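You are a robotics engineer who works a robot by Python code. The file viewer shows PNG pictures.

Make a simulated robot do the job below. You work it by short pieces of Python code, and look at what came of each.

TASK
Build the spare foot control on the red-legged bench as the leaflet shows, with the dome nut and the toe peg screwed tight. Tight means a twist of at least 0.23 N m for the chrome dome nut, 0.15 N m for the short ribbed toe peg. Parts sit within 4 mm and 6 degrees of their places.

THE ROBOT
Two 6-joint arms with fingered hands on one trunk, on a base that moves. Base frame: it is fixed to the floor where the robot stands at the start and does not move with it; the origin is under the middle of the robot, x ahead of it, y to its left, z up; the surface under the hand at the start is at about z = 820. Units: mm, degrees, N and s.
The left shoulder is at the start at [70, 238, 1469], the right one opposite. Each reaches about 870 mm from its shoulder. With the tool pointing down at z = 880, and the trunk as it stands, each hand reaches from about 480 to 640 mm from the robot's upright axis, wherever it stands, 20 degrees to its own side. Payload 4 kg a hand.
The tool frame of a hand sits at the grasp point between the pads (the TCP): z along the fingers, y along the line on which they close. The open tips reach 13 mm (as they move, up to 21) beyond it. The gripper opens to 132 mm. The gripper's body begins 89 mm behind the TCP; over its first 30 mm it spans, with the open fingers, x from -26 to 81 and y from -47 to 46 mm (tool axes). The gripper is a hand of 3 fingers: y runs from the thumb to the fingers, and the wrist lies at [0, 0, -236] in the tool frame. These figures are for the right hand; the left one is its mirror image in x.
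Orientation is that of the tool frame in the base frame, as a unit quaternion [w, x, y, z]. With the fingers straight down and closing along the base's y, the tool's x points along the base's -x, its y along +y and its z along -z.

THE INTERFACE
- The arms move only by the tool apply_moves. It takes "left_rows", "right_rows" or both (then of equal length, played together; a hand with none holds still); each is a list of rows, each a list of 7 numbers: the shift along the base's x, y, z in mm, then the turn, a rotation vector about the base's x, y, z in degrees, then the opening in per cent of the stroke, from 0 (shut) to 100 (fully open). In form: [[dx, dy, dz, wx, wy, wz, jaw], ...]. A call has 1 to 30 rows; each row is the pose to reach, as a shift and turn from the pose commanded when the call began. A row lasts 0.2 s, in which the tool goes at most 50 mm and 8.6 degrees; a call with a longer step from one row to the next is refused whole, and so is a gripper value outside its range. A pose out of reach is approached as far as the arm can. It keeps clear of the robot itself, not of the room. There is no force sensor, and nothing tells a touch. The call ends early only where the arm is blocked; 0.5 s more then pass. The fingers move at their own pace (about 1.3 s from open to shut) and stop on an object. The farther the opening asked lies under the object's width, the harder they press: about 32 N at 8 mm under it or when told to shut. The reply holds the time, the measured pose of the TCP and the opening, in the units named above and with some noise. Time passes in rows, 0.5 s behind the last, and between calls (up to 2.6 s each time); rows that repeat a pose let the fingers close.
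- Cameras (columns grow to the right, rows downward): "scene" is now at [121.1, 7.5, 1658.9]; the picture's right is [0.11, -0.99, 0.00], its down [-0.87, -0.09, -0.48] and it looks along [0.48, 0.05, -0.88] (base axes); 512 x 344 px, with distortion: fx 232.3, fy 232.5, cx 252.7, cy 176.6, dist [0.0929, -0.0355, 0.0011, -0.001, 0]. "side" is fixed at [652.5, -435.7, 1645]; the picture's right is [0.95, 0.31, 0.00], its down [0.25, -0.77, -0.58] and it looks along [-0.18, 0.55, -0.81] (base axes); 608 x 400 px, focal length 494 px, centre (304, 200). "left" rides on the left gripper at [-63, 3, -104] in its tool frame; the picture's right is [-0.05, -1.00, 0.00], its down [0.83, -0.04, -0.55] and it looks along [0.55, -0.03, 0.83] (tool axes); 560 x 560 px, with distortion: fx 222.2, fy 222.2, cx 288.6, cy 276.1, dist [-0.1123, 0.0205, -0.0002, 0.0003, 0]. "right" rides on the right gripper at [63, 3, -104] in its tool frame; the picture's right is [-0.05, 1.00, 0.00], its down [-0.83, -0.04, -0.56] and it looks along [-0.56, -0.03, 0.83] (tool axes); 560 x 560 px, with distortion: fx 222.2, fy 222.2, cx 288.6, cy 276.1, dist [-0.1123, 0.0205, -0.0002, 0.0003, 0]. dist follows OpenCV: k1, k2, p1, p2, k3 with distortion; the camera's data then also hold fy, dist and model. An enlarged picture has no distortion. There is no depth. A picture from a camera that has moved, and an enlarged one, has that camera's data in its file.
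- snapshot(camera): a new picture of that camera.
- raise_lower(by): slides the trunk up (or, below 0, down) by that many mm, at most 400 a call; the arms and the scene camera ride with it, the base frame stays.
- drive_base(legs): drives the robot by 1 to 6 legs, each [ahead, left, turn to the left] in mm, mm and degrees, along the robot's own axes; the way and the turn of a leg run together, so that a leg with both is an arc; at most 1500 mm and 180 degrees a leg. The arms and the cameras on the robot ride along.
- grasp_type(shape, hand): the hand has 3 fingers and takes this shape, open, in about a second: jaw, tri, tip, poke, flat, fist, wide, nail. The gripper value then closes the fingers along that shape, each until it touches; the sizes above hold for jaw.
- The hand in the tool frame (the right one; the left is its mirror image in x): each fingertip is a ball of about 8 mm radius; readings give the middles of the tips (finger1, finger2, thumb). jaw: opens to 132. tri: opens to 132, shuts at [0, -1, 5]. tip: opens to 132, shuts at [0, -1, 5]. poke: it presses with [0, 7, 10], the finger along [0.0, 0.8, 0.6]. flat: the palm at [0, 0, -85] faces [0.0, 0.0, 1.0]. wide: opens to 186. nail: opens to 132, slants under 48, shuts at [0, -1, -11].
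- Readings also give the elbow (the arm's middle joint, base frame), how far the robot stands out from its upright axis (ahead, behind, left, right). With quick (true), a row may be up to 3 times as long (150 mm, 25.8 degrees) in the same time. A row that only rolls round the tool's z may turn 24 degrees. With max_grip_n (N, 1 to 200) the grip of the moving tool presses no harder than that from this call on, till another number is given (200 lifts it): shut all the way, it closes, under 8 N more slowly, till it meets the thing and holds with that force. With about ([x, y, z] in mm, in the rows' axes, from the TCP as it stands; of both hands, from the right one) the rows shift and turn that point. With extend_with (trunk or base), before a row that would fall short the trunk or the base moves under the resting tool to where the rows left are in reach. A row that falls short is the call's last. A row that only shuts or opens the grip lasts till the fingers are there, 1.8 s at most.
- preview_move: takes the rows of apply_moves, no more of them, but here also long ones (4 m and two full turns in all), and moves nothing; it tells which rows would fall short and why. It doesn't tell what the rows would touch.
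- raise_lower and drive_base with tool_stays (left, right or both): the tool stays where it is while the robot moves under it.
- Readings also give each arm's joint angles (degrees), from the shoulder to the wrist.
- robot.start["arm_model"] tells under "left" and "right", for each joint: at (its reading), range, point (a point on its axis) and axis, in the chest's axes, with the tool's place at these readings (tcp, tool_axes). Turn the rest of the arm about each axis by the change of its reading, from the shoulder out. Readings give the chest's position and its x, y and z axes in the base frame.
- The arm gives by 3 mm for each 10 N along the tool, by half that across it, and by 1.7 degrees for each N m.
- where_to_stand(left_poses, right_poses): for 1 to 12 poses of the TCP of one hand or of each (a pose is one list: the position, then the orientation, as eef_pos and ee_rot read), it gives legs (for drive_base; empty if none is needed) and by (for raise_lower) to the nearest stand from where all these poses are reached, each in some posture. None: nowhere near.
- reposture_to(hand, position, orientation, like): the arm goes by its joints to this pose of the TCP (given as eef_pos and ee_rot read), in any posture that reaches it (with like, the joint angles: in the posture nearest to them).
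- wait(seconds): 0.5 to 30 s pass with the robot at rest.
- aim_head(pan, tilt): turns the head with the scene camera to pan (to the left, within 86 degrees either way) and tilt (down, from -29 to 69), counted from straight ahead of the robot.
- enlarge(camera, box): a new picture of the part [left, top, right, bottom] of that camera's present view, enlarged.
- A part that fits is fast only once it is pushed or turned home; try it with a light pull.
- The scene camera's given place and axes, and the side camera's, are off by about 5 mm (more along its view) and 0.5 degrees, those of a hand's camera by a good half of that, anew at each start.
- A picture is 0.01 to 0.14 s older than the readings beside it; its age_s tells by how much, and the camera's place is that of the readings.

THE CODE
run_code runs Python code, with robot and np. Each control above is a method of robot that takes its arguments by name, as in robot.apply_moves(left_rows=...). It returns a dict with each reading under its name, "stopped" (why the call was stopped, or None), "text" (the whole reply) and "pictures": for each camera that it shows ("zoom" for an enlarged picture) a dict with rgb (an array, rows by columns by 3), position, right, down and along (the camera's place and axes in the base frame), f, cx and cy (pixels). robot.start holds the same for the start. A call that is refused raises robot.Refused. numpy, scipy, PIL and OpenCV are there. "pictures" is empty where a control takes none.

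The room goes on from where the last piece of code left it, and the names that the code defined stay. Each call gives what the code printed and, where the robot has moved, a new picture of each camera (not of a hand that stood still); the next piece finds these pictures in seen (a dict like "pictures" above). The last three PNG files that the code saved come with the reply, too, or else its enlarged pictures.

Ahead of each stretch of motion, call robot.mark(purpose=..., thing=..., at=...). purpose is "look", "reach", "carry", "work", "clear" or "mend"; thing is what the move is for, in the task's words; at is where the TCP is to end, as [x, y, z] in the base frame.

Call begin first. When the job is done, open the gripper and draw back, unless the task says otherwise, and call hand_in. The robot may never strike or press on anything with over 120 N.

Request:
begin()

```text
The code runs in /workdir/runs/start0.
t: 0.0
left_eef_pos: [591.9, 258.5, 1106.2]
left_ee_rot: [0.0, -0.001, 1.0, 0.0]
left_grip_width: 131.8
left_shape: jaw
left_fingertips: [[-11.5, 74.5, 5.2], [11.7, 74.0, 4.3], [-0.5, -74.5, 3.7]]
left_joint angles: [38.0, 2.9, 0.0, 77.5, 2.5, -115.4, 89.4]
left_elbow: [287.2, 254.2, 1234.3]
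right_eef_pos: [470.0, -195.1, 986.4]
right_ee_rot: [-0.001, 0.001, 1.0, 0.0]
right_grip_width: 132.0
right_shape: jaw
right_fingertips: [[12.0, 74.1, 4.7], [-12.1, 73.5, 5.5], [-0.4, -74.9, 4.5]]
right_joint angles: [10.3, -8.0, 0.0, 96.5, -8.2, -106.7, -90.9]
right_elbow: [158.9, -191.9, 1160.2]
trunk travel left (down, up): [-914.0, 26.0]
robot x, y, heading: [-2.4, 1.9, 0.4]
stands out: [679.0, 235.0, 342.0, 299.0]
chest position: [4.1, -0.2, 1468.4]
chest axes: [[1.0, 0.0, -0.0028], [0.0, 1.0, -0.0003], [0.0028, 0.0003, 1.0]]
head pan, tilt: [6.0, 61.3]
at 0 s; pictures: scene, right, left, side
```

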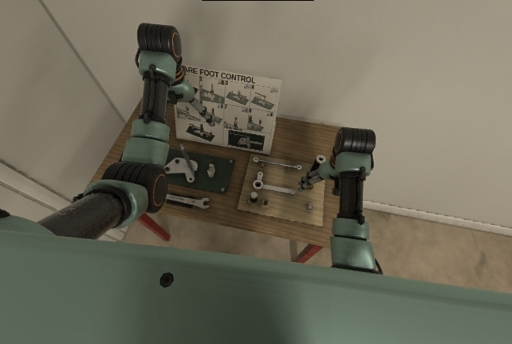

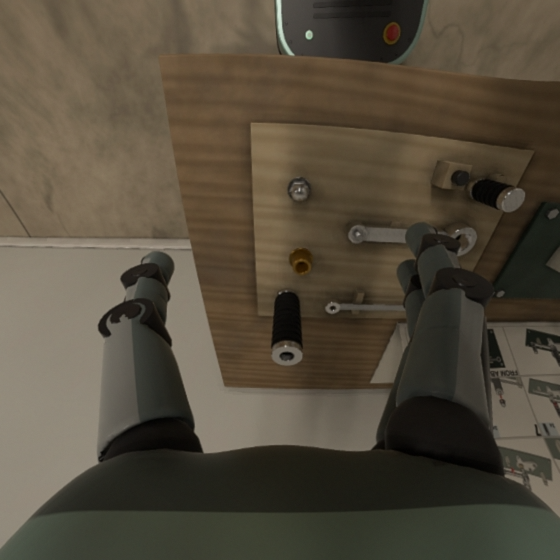

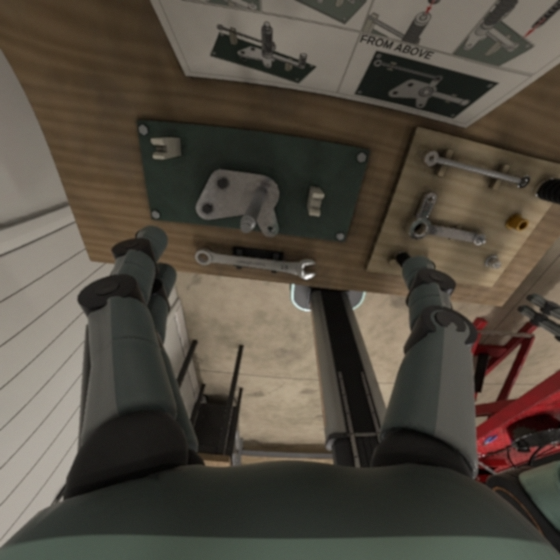

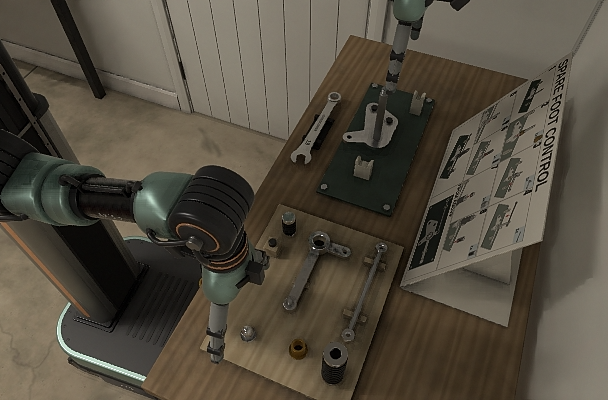

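```python
import numpy as np, cv2
from PIL import Image
print(robot.start.keys())
print(robot.start['arm_model'])
r=robot.enlarge(camera='scene',box=[170,60,290,160])
print(r['text'])
Image.fromarray(r['pictures']['zoom']['rgb']).save('a.png')
print(r['pictures']['zoom']['rgb'].shape)
r=robot.enlarge(camera='side',box=[395,40,585,300])
Image.fromarray(r['pictures']['zoom']['rgb']).save('b.png')
r=robot.enlarge(camera='left',box=[150,0,560,140])
Image.fromarray(r['pictures']['zoom']['rgb']).save('c.png')
```

```text
dict_keys(['stopped', 'text', 't', 'left_eef_pos', 'left_ee_rot', 'left_grip_width', 'left_shape', 'left_fingertips', 'left_joint angles', 'left_elbow', 'right_eef_pos', 'right_ee_rot', 'right_grip_width', 'right_shape', 'right_fingertips', 'right_joint angles', 'right_elbow', 'trunk travel left (down, up)', 'robot x, y, heading', 'stands out', 'chest position', 'chest axes', 'head pan, tilt', 'pictures', 'arm_model'])
{'left': {'at': [37.98, 2.87, 0.0, 77.55, 2.54, -115.45, 89.36], 'range': [[-66.0, 170.0], [-23.0, 147.0], [0.0, 0.0], [2.0, 144.0], [-164.0, 164.0], [-115.0, 115.0], [-172.0, 172.0]], 'point': [[65.9, 167.5, 0.7], [65.9, 237.3, 0.7], [125.2, 242.1, -74.9], [287.2, 253.4, -232.6], [391.1, 256.0, -215.8], [584.4, 258.3, -122.7], [584.6, 258.3, -177.7]], 'axis': [[0.0, -1.0, -0.0003], [0.7865, -0.0002, 0.6176], [0.0, 0.0, 0.0], [0.0309, -0.9987, -0.0397], [-0.901, -0.0107, -0.4337], [0.0117, -0.9999, 0.0003], [-0.0045, 0.0002, 1.0]], 'slides': [False, False, False, False, False, False, False], 'tcp': [585.4, 258.2, -359.1], 'tool_axes': [[-1.0, -0.0005, -0.0045], [-0.0005, 1.0, -0.0002], [0.0045, -0.0002, -1.0]]}, 'right': {'at': [10.33, -7.97, 0.0, 96.54, -8.18, -106.7, -90.94], 'range': [[-66.0, 170.0], [-23.0, 147.0], [0.0, 0.0], [2.0, 144.0],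 [-164.0, 164.0], [-115.0, 115.0], [-172.0, 172.0]], 'point': [[65.9, -168.2, 0.6], [65.9, -238.0, 0.6], [83.3, -224.7, -93.1], [153.1, -193.5, -306.1], [258.4, -191.0, -305.0], [463.5, -194.4, -242.4], [463.8, -194.4, -297.4]], 'axis': [[0.0, -1.0, -0.0003], [-0.9833, 0.0, -0.182], [0.0, 0.0, 0.0], [0.0252, -0.9903, -0.1365], [0.9564, -0.0159, 0.2917], [-0.0164, -0.9999, -0.0005], [0.0045, 0.0004, -1.0]], 'slides': [False, False, False, False, False, False, False], 'tcp': [464.6, -194.3, -478.8], 'tool_axes': [[-1.0, 0.0, -0.0045], [0.0, 1.0, 0.0004], [0.0045, 0.0004, -1.0]]}}
3.53 times; it has an f, cx and cy of its own
(346, 512, 3)
at 0 s; pictures: a.png, b.png, c.png
```

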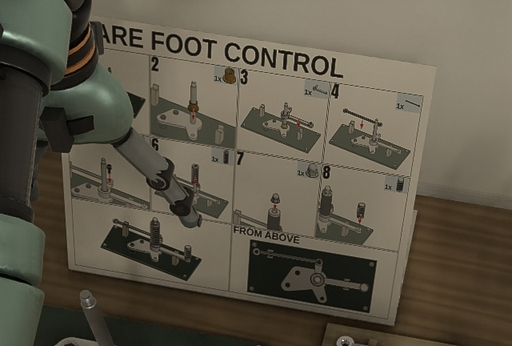

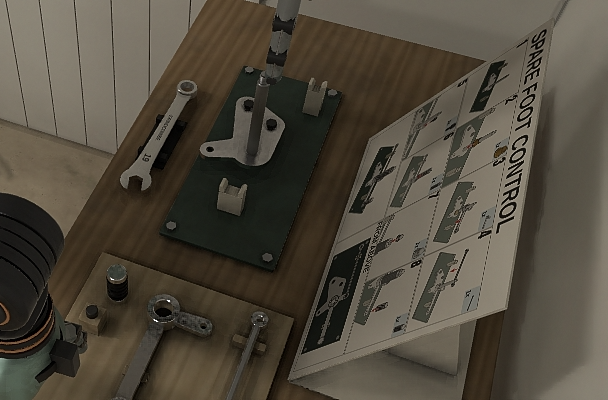

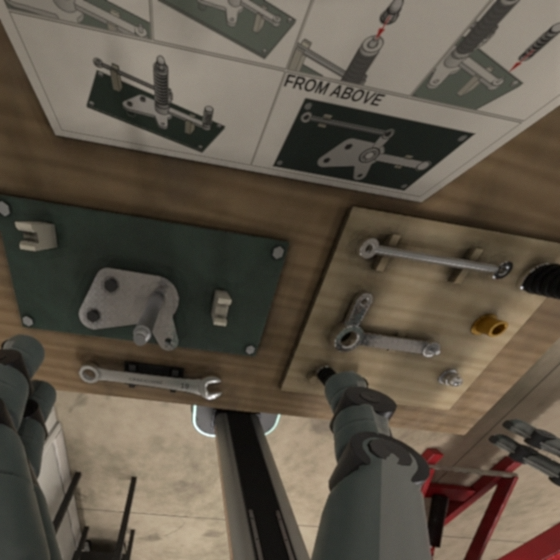

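```python
def zoom(cam,box,name=None,scale=1):
    r=robot.enlarge(camera=cam,box=list(map(int,box)))
    p=r['pictures']['zoom']
    if name:
        im=Image.fromarray(p['rgb'])
        if scale!=1: im=im.resize((int(im.width*scale),int(im.height*scale)),Image.BICUBIC)
        im.save(name)
    return p
p=zoom('scene',[195,72,255,112],'a.png',2)
p=zoom('scene',[230,78,290,118],'b.png',2)
p=zoom('scene',[172,98,232,138],'c.png',2)
```

```text
at 0 s; pictures: a.png, b.png, c.png
```

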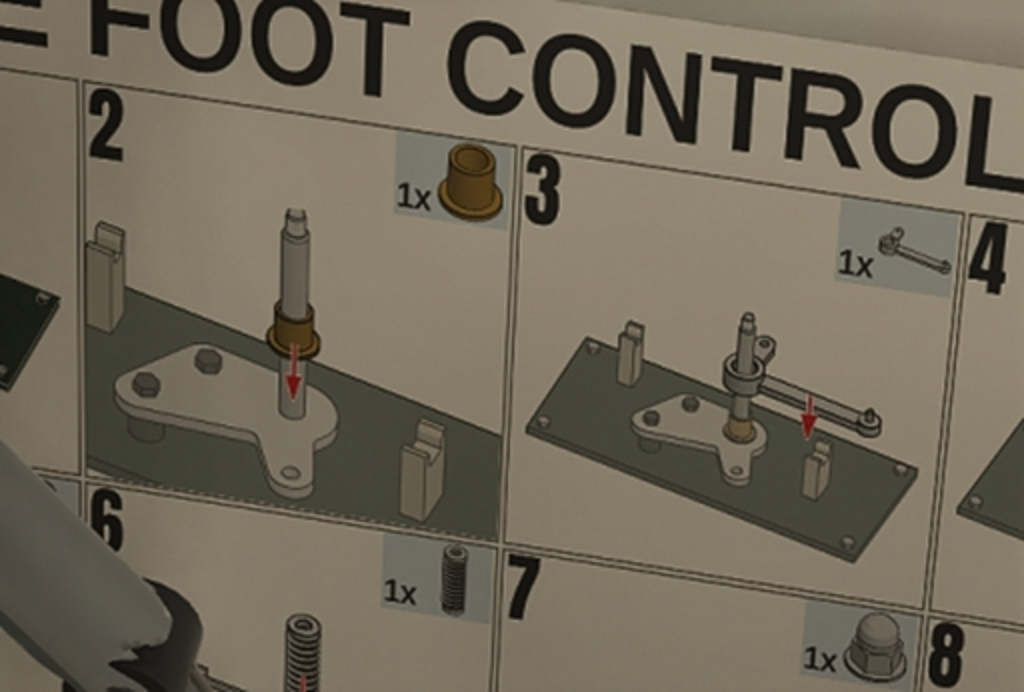

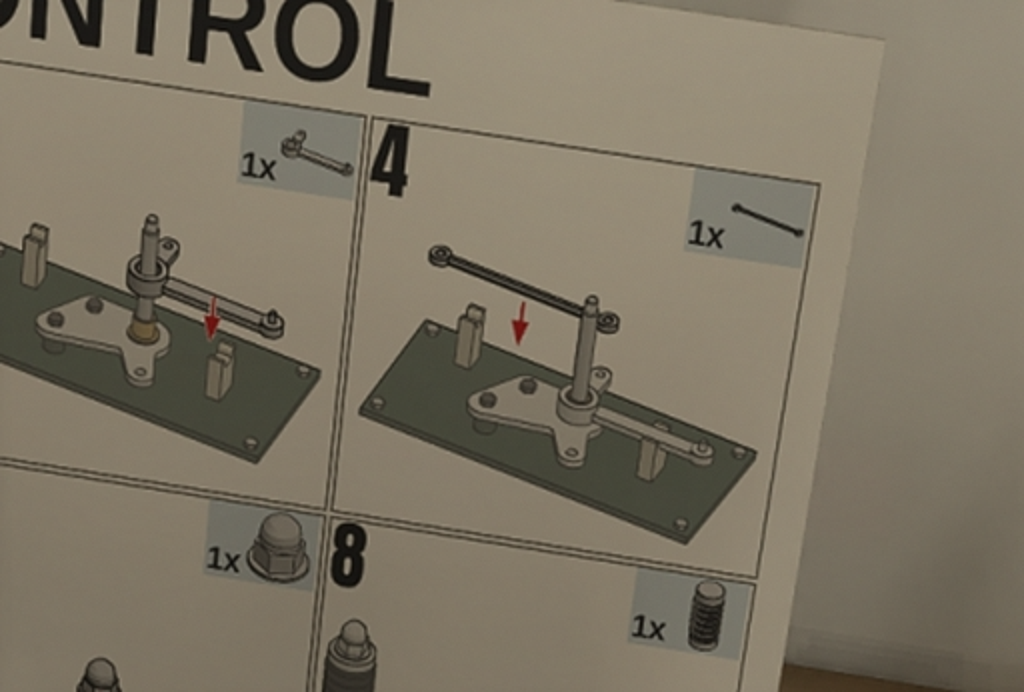

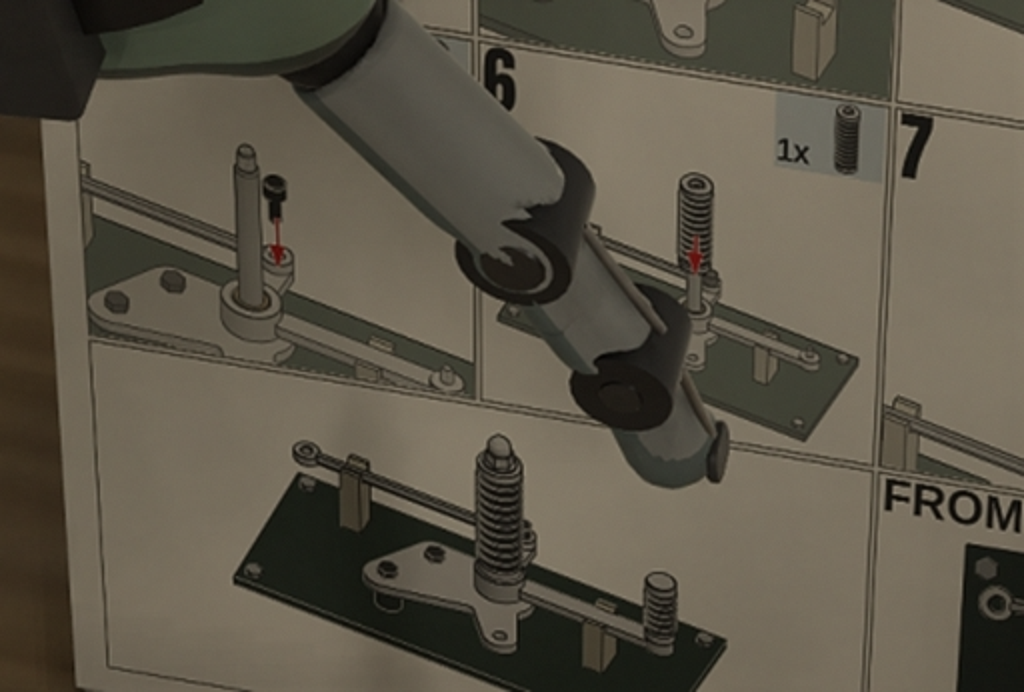

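```python
p=zoom('scene',[222,102,282,142],'a.png',2)
p=zoom('scene',[220,120,280,160],'b.png',2)
p=zoom('left',[350,30,500,130],'c.png',2)
```

```text
at 0 s; pictures: a.png, b.png, c.png
```

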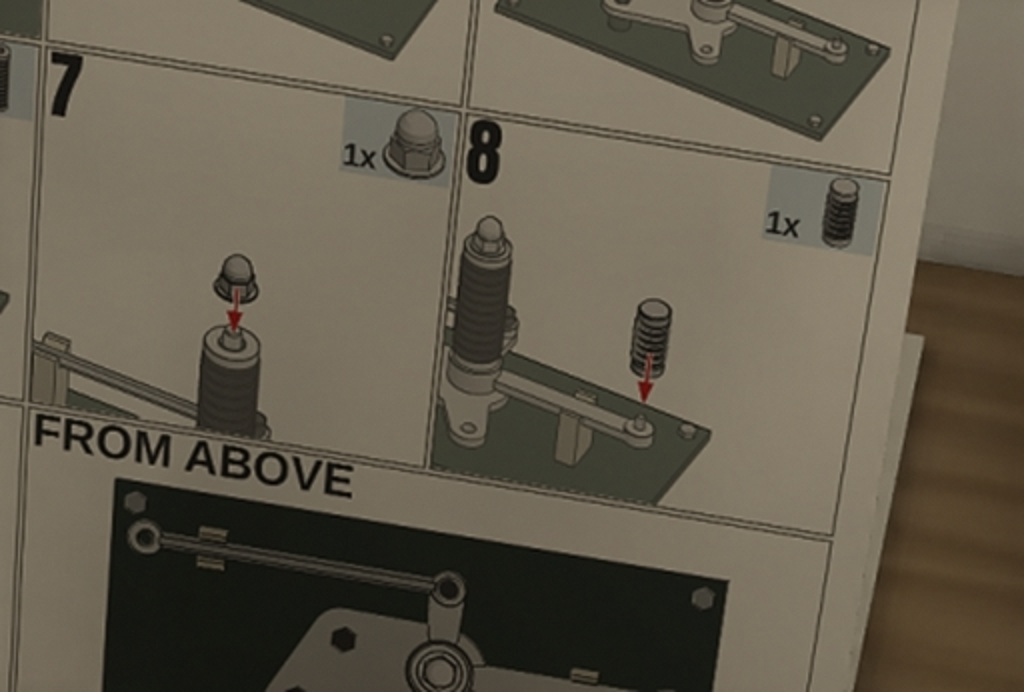

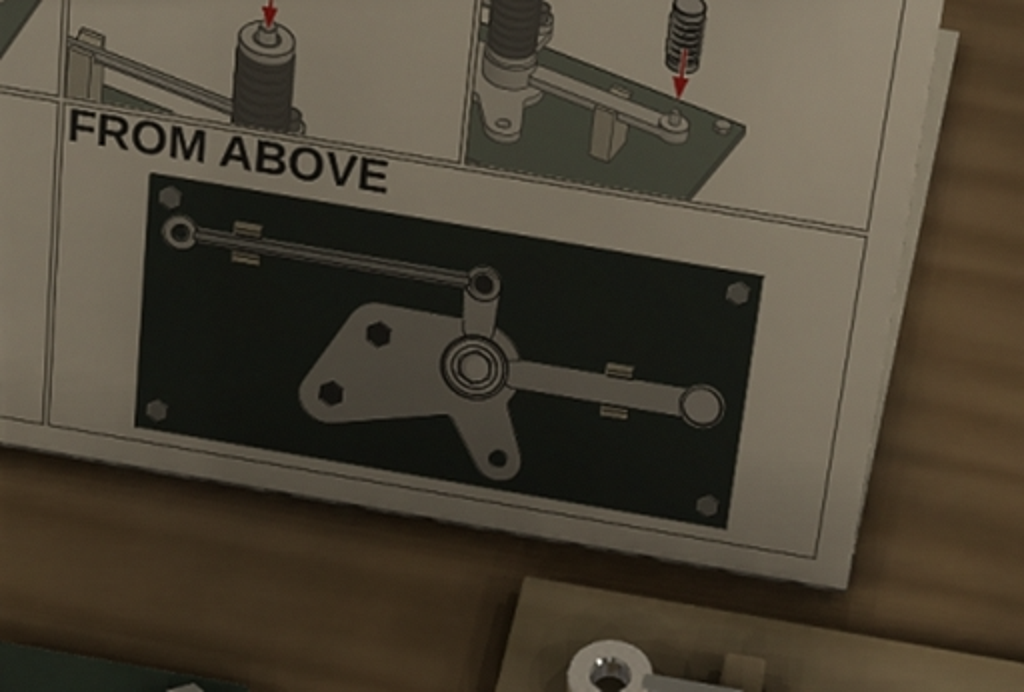

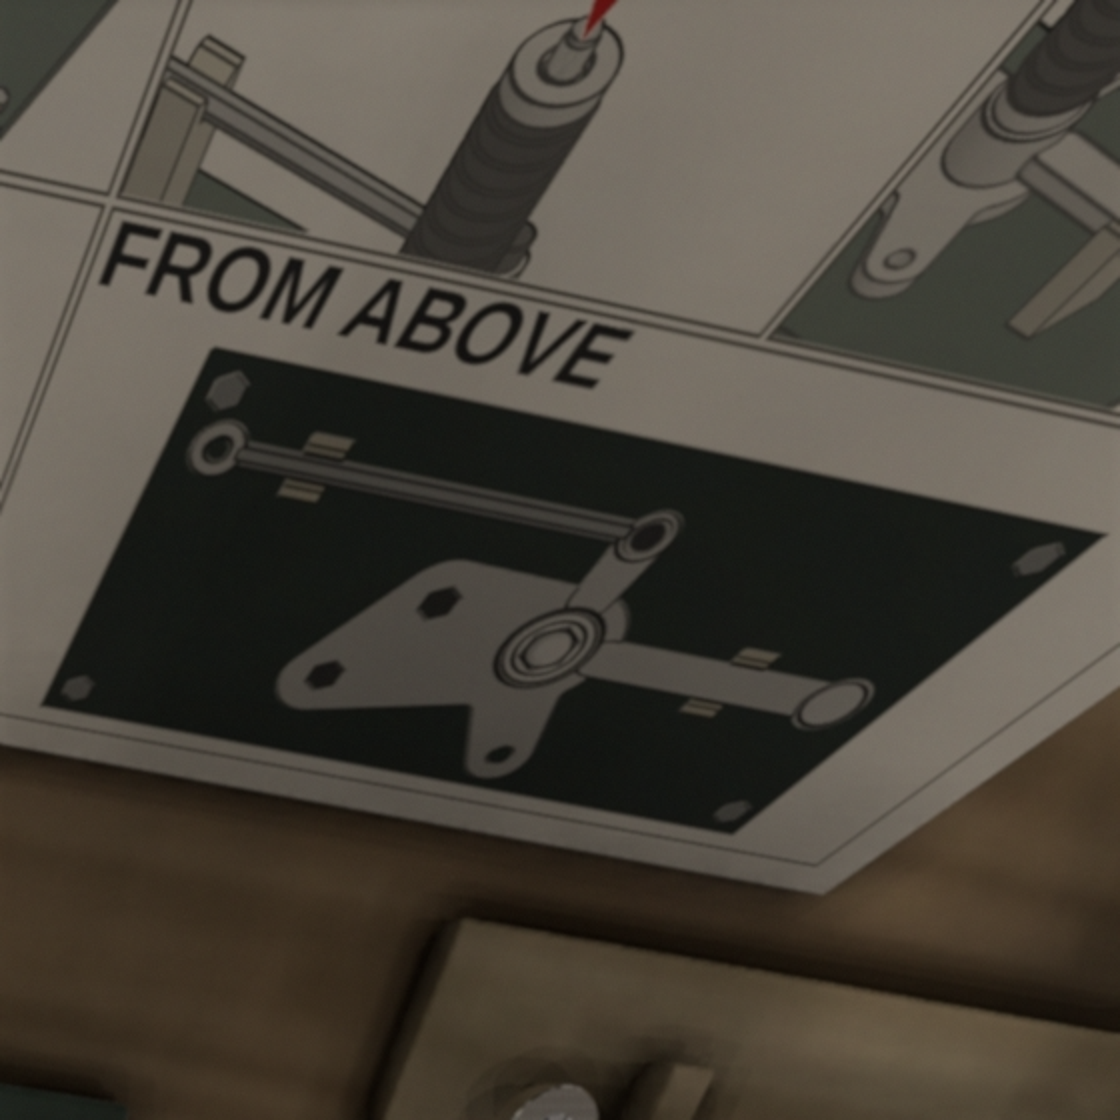

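```python
p=zoom('side',[480,60,570,150],'a.png',2)
p=zoom('side',[225,200,410,400],'b.png',2)
p=zoom('side',[285,70,445,220],'c.png',2)
```

```text
at 0 s; pictures: a.png, b.png, c.png
```

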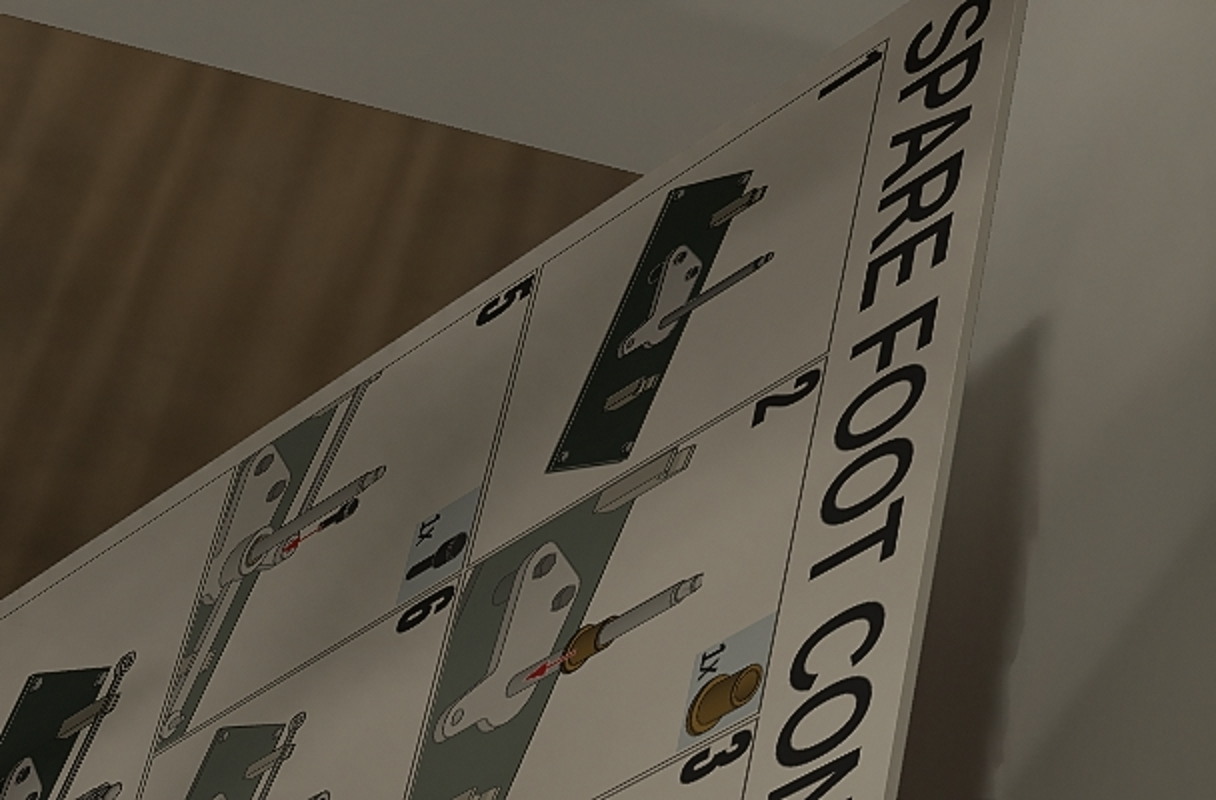

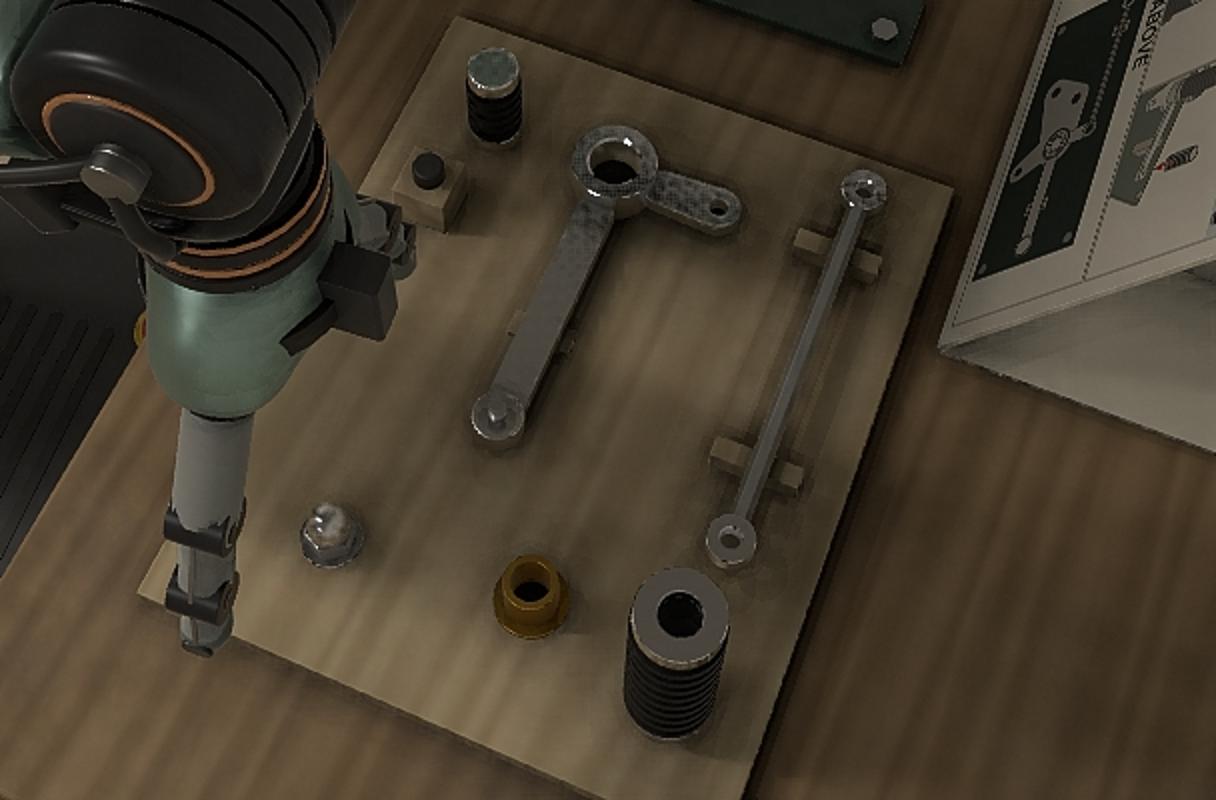

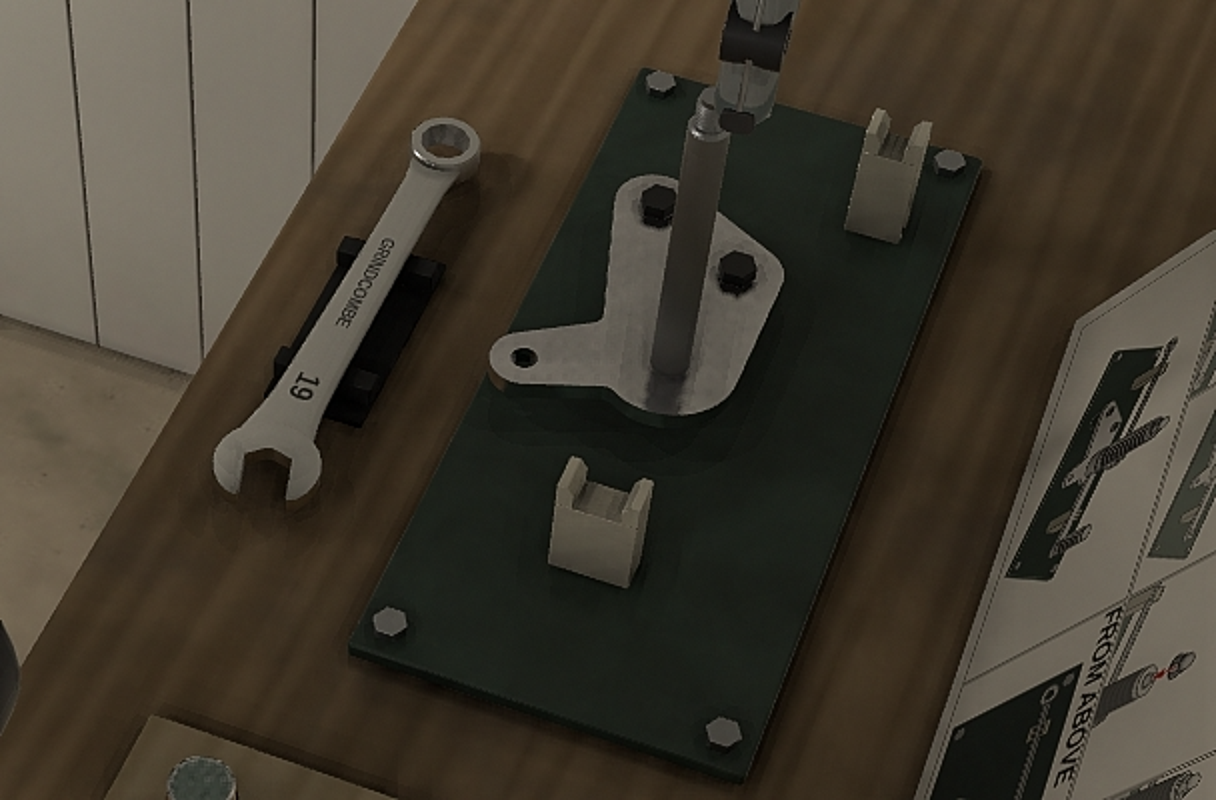

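```python
Z={}
def zs(key,cam,box,name=None,scale=2):
    p=zoom(cam,box,name,scale); Z[key]=p; p['scale']=scale
    print(key,{k:(np.round(v,4).tolist() if k!='rgb' and not isinstance(v,str) and v is not None else (v.shape if k=='rgb' else v)) for k,v in p.items()})
    return p
zs('r0','right',[240,130,540,400],'a.png')
zs('l0','left',[125,100,385,300],'b.png')
zs('s0','scene',[235,145,335,225],'c.png')
for k,v in robot.start['pictures'].items():
    print(k,{kk:(np.round(vv,4).tolist() if not isinstance(vv,str) else vv) for kk,vv in v.items() if kk!='rgb'})
```

```text
r0 {'position': [406.3, -190.2, 1090.6], 'right': [0.0521, 0.9986, -0.0005], 'down': [0.8315, -0.0432, 0.5538], 'along': [0.5531, -0.0293, -0.8326], 'f': 358.7, 'cx': 82.9, 'cy': 301.2, 'age_s': 0.033, 'rgb': (560, 560, 3), 'scale': 2}
l0 {'position': [654.6, 261.7, 1209.9], 'right': [0.0518, -0.9986, 0.0026], 'down': [-0.8298, -0.0415, 0.5566], 'along': [-0.5557, -0.031, -0.8308], 'f': 425.2, 'cx': 357.4, 'cy': 447.7, 'age_s': 0.025, 'rgb': (560, 560, 3), 'scale': 2}
s0 {'position': [121.1, 7.5, 1658.9], 'right': [0.1054, -0.9944, 0.0], 'down': [-0.8732, -0.0925, -0.4785], 'along': [0.4759, 0.0505, -0.8781], 'f': 1008.6, 'cx': 117.4, 'cy': 136.7, 'age_s': 0.042, 'rgb': (346, 512, 3), 'scale': 2}
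scene {'position': [121.1, 7.5, 1658.9], 'right': [0.1054, -0.9944, 0.0], 'down': [-0.8732, -0.0925, -0.4785], 'along': [0.4759, 0.0505, -0.8781], 'f': 232.3, 'cx': 252.7, 'cy': 176.6, 'fy': 232.5, 'dist': [0.0929, -0.0355, 0.0011, -0.001, 0.0], 'model': 'radial', 'age_s': 0.042}
right {'position': [406.3, -190.2, 1090.6], 'right': [0.0521, 0.9986, -0.0005], 'down': [0.8315, -0.0432, 0.5538], 'along': [0.5531, -0.0293, -0.8326], 'f': 222.2, 'cx': 288.6, 'cy': 276.1, 'fy': 222.2, 'dist': [-0.1123, 0.0205, -0.0002, 0.0003, 0.0], 'model': 'radial', 'age_s': 0.033}
left {'position': [654.6, 261.7, 1209.9], 'right': [0.0518, -0.9986, 0.0026], 'down': [-0.8298, -0.0415, 0.5566], 'along': [-0.5557, -0.031, -0.8308], 'f': 222.2, 'cx': 288.6, 'cy': 276.1, 'fy': 222.2, 'dist': [-0.1123, 0.0205, -0.0002, 0.0003, 0.0], 'model': 'radial', 'age_s': 0.025}
side {'position': [652.5, -435.7, 1645.0], 'right': [0.9511, 0.3087, 0.0], 'down': [0.2512, -0.7738, -0.5815], 'along': [-0.1796, 0.5531, -0.8135], 'f': 493.9, 'cx': 304.0, 'cy': 200.0, 'age_s': 0.027}
at 0 s; pictures: a.png, b.png, c.png
```

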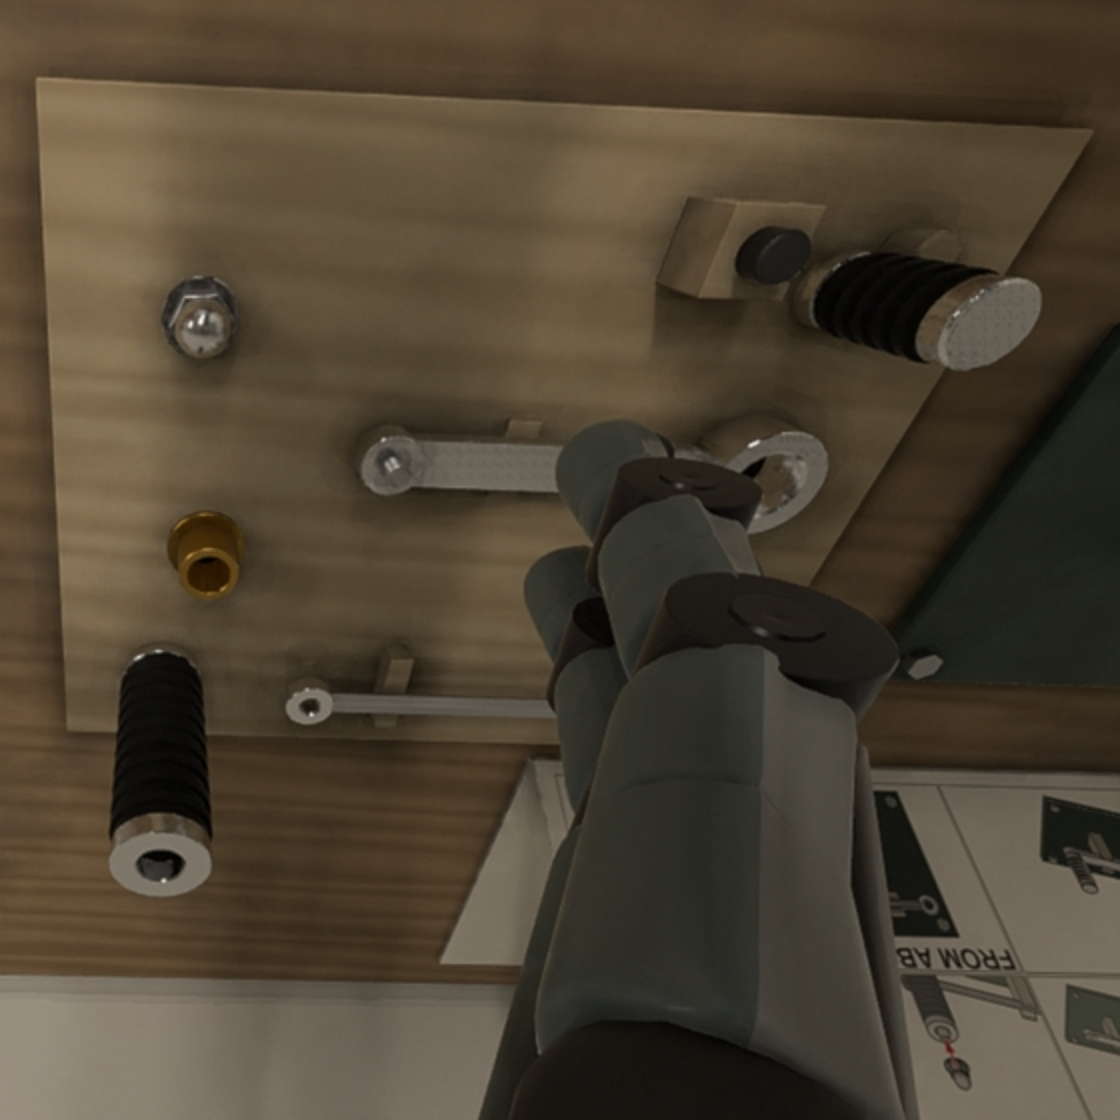

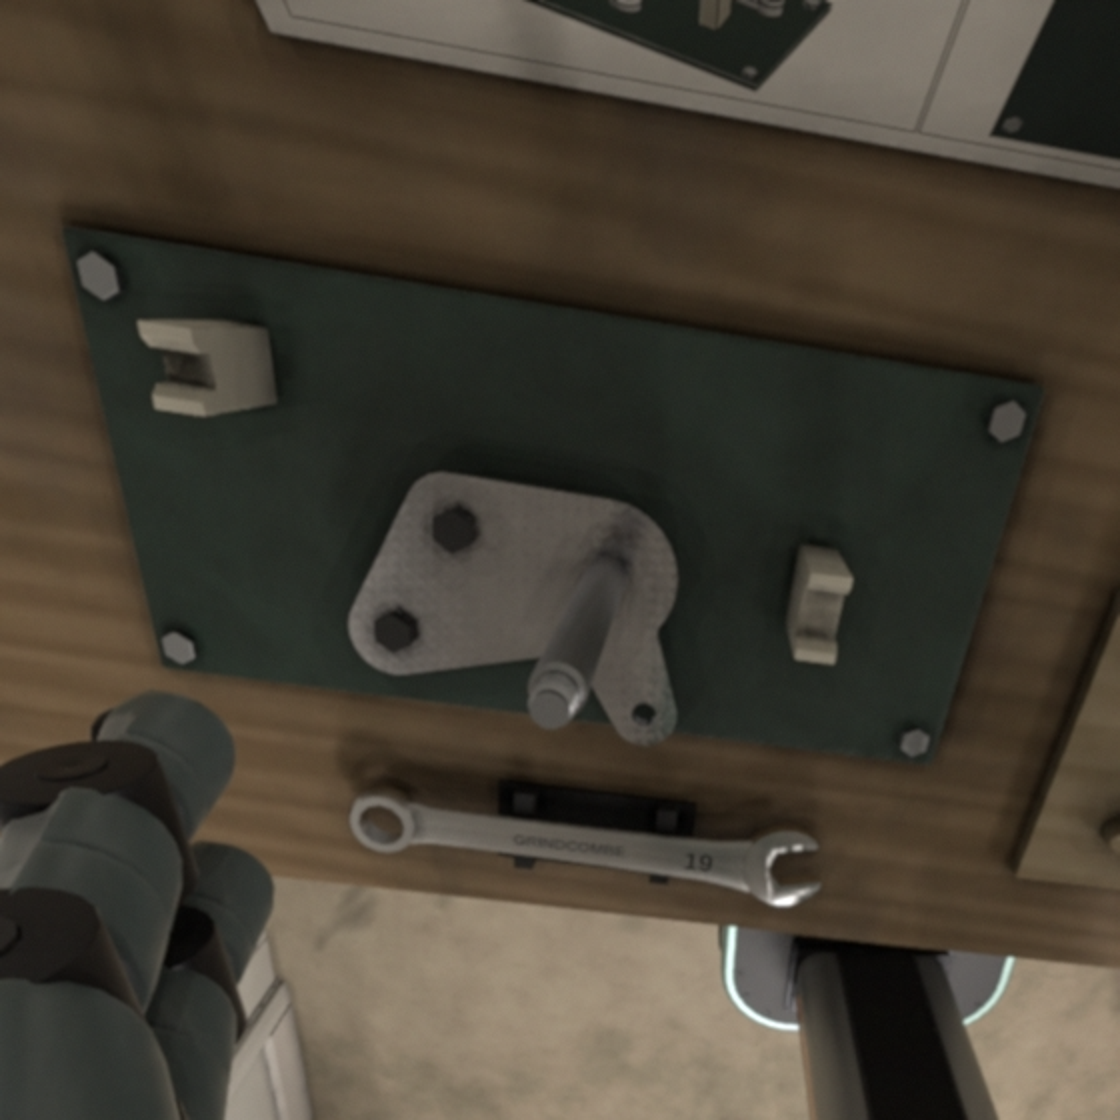

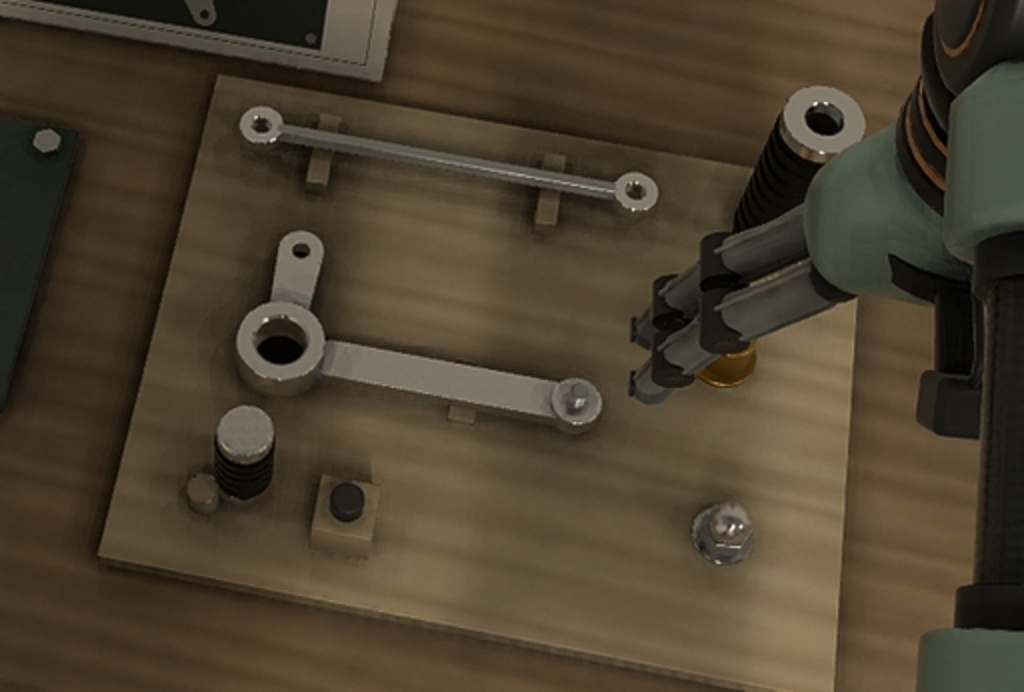

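```python
def zs(key,cam,box,name=None,scale=2):
    p=zoom(cam,box,name,scale); Z[key]=p; p['scale']=scale; p['cam']=cam
    return p
Z['r0']['cam']='right';Z['l0']['cam']='left';Z['s0']['cam']='scene'
zs('s1','scene',[160,135,245,215],'a.png')
zs('l1','left',[360,115,560,290],'b.png')
zs('d0','side',[225,200,410,400]); zs('d1','side',[285,70,445,220])
zs('s2','scene',[243,185,275,212],'c.png')
```

```text
at 0 s; pictures: a.png, b.png, c.png
```

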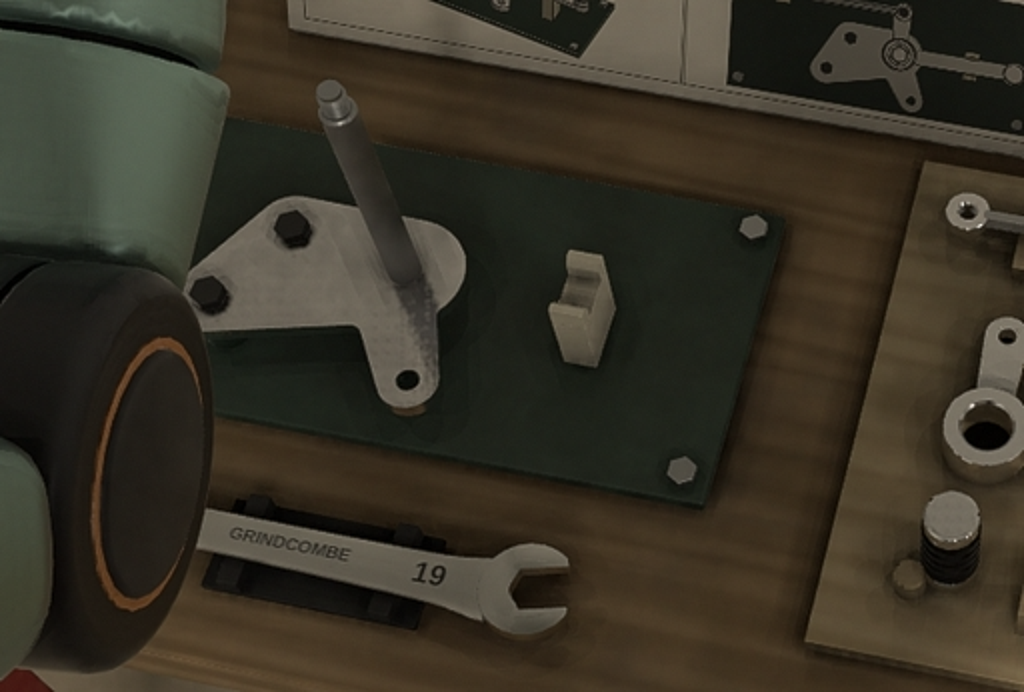

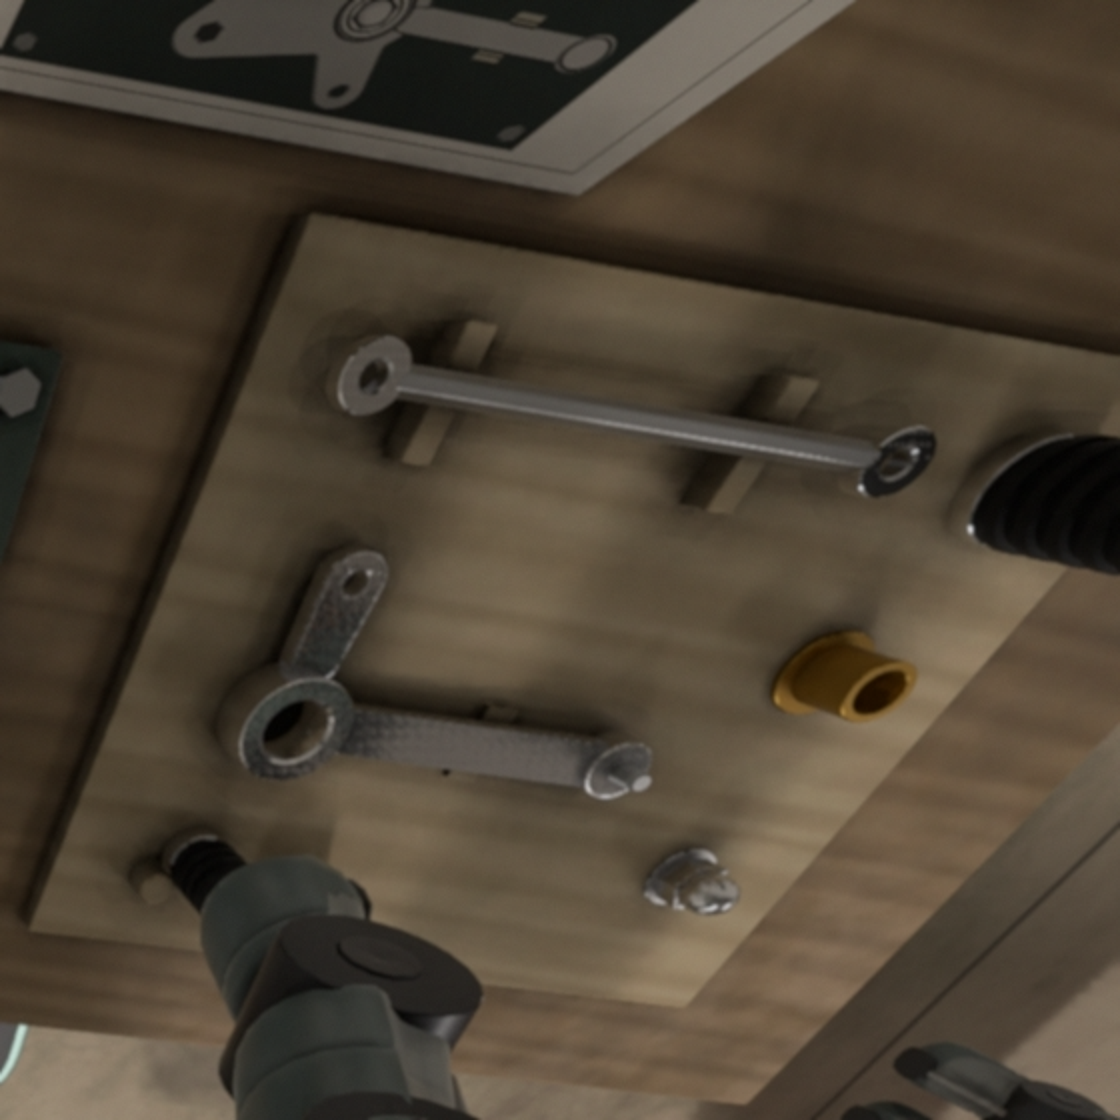

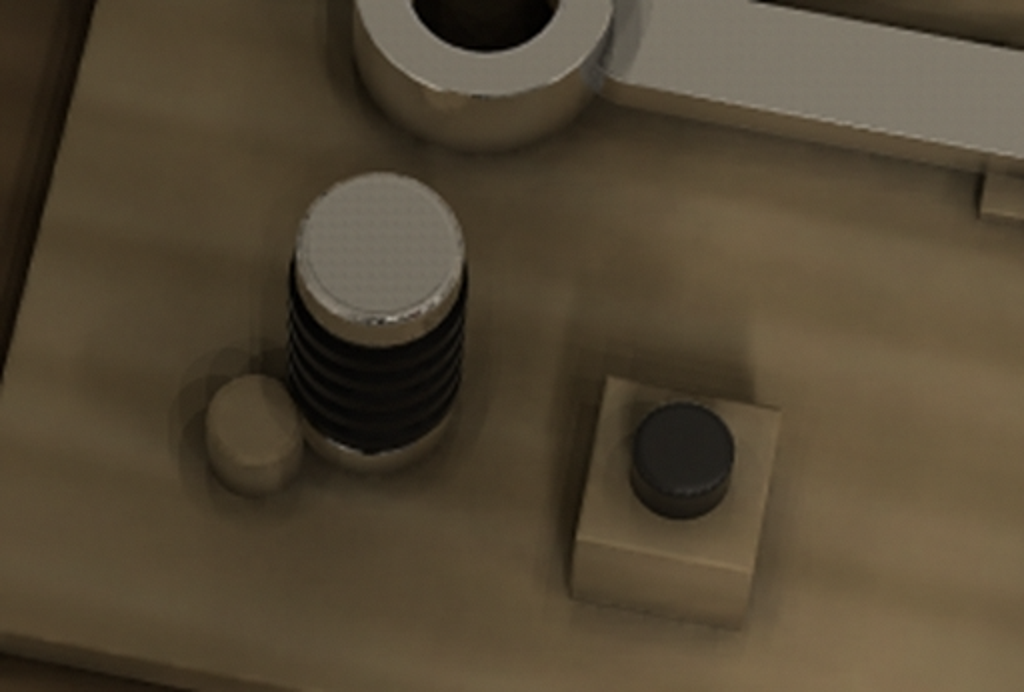

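```python
from scipy.spatial.transform import Rotation as Rot
from scipy.optimize import least_squares
np.set_printoptions(precision=2,suppress=True,linewidth=150)
OBS={
'd0':dict(toe=(493,69),pin=(428,166),hub=(615,161),lhole=(719,208),eyeL=(864,188),eyeR=(731,539),bush=(531,580),foot=(680,614),tNL=(459,16),tFL=(953,187),tNR=(137,592)),
'd1':dict(bNL=(660,82),bFL=(950,160),bNR=(390,621),bFR=(723,732),bhole=(524,357),kA=(658,200),kB=(737,268),post=(711,97),tNL=(151,716)),
'l0':dict(bFL=(98,275),bNL=(178,648),bFR=(1008,421),bNR=(914,742),bhole=(644,713),kA=(396,631),kB=(454,529),post=(549,708),tNL=(1018,876)),
'l1':dict(bFR=(17,393),tFL=(311,213),tNL=(30,931),tNR=(688,1005),eyeL=(375,376),eyeR=(898,461),lhole=(356,581),hub=(296,728),bush=(881,692),stud=(641,783)),
's0':dict(bFR=(46,140),tFL=(217,75),tNL=(98,555),eyeL=(261,125),eyeR=(636,190),lhole=(301,250),hub=(281,339),toe=(245,431),pin=(347,498),foot=(824,118),stud=(579,395)),
's1':dict(post=(329,92),kB=(293,227),kA=(208,294),bhole=(408,379),bFR=(753,226),bNR=(682,469),tFL=(924,161),tNL=(806,641),toe=(951,516),eyeL=(968,211),lhole=(1007,336)),
'r0':dict(tNR=(37,77),tNL=(1092,129),pin=(779,255),toe=(990,323),bush=(209,573),foot=(160,865),eyeR=(309,706),bFR=(925,665),stud=(391,467)),
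}
CORR={c:np.zeros(6) for c in ['scene','side','left','right']}
def campose(p,corr=None):
    c=(CORR if corr is None else corr)[p['cam']]
    R=np.array([p['right'],p['down'],p['along']],float).T
    U,_,Vt=np.linalg.svd(R);R=U@Vt
    return np.array(p['position'],float)+R@c[:3], R@Rot.from_rotvec(np.radians(c[3:])).as_matrix()
def proj(p,X,corr=None):
    C,R=campose(p,corr); x=(np.asarray(X,float)-C)@R
    return np.stack([p['f']*x[...,0]/x[...,2]+p['cx'],p['f']*x[...,1]/x[...,2]+p['cy']],-1)*p['scale']
def ray(p,uv,corr=None):
    C,R=campose(p,corr); d=R@np.array([(uv[0]/p['scale']-p['cx'])/p['f'],(uv[1]/p['scale']-p['cy'])/p['f'],1]); return C,d/np.linalg.norm(d)
def onz(p,uv,z):
    C,d=ray(p,uv); return C+d*(z-C[2])/d[2]
def tri(obs,corr=None):
    A=np.zeros((3,3));b=np.zeros(3)
    for k,uv in obs:
        C,d=ray(Z[k],uv,corr);M=np.eye(3)-np.outer(d,d);A+=M;b+=M@C
    return np.linalg.solve(A,b)
def BA(verbose=True):
    global CORR,P
    names=sorted({n for o in OBS.values() for n in o})
    names=[n for n in names if sum(n in o for o in OBS.values())>=2]
    X0=np.array([tri([(k,o[n]) for k,o in OBS.items() if n in o]) for n in names])
    cams=list(CORR)
    sig={'scene':[4,4,6,.4,.4,.4],'side':[4,4,6,.4,.4,.4],'left':[2,2,3,.25,.25,.25],'right':[2,2,3,.25,.25,.25]}
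    keys=list(OBS)
    def res(x):
        corr={c:x[6*i:6*i+6] for i,c in enumerate(cams)}
        X=x[24:].reshape(-1,3); r=[]
        for k,o in OBS.items():
            ns=[n for n in o if n in names]
            idx=[names.index(n) for n in ns]
            r+=list(((proj(Z[k],X[idx],corr)-np.array([o[n] for n in ns]))/1.5).ravel())
        for c in cams: r+=list(corr[c]/sig[c])
        return np.array(r)
    s=least_squares(res,np.r_[np.concatenate([CORR[c] for c in cams]),X0.ravel()],loss='soft_l1')
    CORR={c:s.x[6*i:6*i+6] for i,c in enumerate(cams)}
    P={n:s.x[24:].reshape(-1,3)[i] for i,n in enumerate(names)}
    if verbose:
        for c in cams: print(c,CORR[c])
        for n in names: print(n,P[n],{k:np.round(proj(Z[k],P[n])-o[n],1).tolist() for k,o in OBS.items() if n in o})
BA()
```

```text
scene [ 0.21  2.53 -9.67  0.05  0.41 -0.64]
side [-2.4   1.24 -0.32  0.1  -0.25  0.32]
left [ 0.23 -0.22  2.06  0.13 -0.22  0.19]
right [ 0.93  2.14  0.44  0.15  0.21 -0.12]
bFL [659.15 481.96 831.84] {'d1': [0.3, 0.1], 'l0': [-0.0, 0.2]}
bFR [629.29 147.17 834.52] {'d1': [-0.2, -1.1], 'l0': [-0.9, 0.1], 'l1': [1.6, -1.0], 's0': [0.2, 0.4], 's1': [-0.0, 0.6], 'r0': [-0.0, -0.3]}
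bNL [524.6  493.9  831.67] {'d1': [-0.6, -0.6], 'l0': [0.3, -0.8]}
bNR [496.02 159.18 834.43] {'d1': [0.3, 0.0], 'l0': [0.7, -0.0], 's1': [-0.7, 0.4]}
bhole [514.46 284.96 859.81] {'d1': [0.4, 0.1], 'l0': [0.1, 0.4], 's1': [-0.1, 0.2]}
bush [ 551.58 -179.27  855.54] {'d0': [-0.6, 0.1], 'l1': [0.1, -0.3], 'r0': [0.3, 0.1]}
eyeL [639.85  43.47 851.58] {'d0': [-0.8, 0.4], 'l1': [-0.1, -0.1], 's0': [0.1, -0.5], 's1': [-0.5, -0.2]}
eyeR [ 624.48 -135.98  851.1 ] {'d0': [-0.0, -0.5], 'l1': [0.7, -0.5], 's0': [-0.5, 0.4], 'r0': [-0.1, -1.6]}
foot [ 617.02 -201.32  937.2 ] {'d0': [0.0, -0.2], 's0': [-0.0, -0.3], 'r0': [-0.2, -0.2]}
hub [526.56  22.84 851.01] {'d0': [0.4, 0.7], 'l1': [0.3, 0.5], 's0': [-1.0, 0.1]}
kA [545.78 385.3  863.01] {'d1': [0.0, 0.7], 'l0': [-1.1, 0.7], 's1': [0.6, -0.3]}
kB [585.85 356.65 862.89] {'d1': [0.2, 0.1], 'l0': [0.2, 0.1], 's1': [-0.3, -0.0]}
lhole [578.08  18.   843.34] {'d0': [-0.6, -0.2], 'l1': [-0.0, -0.4], 's0': [-0.1, -0.1], 's1': [0.2, -0.0]}
pin [447.6  -13.59 863.72] {'d0': [0.1, 1.7], 's0': [0.1, 0.5], 'r0': [0.7, 0.3]}
post [570.38 299.9  998.99] {'d1': [1.0, -0.3], 'l0': [0.4, 0.1], 's1': [-0.3, 0.8]}
stud [ 512.48 -114.31  854.45] {'l1': [-0.8, 0.1], 's0': [4.8, 1.1], 'r0': [0.7, 1.9]}
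tFL [680.04  69.12 831.29] {'d0': [0.2, 0.6], 'l1': [-0.5, 0.6], 's0': [0.5, -0.9], 's1': [-0.0, -0.6]}
tNL [422.11  91.3  831.28] {'d0': [-3.4, 0.5], 'd1': [0.4, -0.5], 'l0': [-1.0, 0.2], 'l1': [0.3, -1.4], 's0': [1.0, -0.4], 's1': [-0.3, -0.9], 'r0': [0.0, -0.6]}
tNR [ 394.24 -226.21  831.72] {'d0': [1.2, 0.1], 'l1': [-0.8, 1.7], 'r0': [-0.6, 0.2]}
toe [463.53  32.6  887.1 ] {'d0': [-1.0, -0.8], 's0': [-0.4, -0.4], 's1': [0.0, 0.3], 'r0': [-0.4, 0.3]}
at 0 s; pictures: none, as the robot has not moved
```

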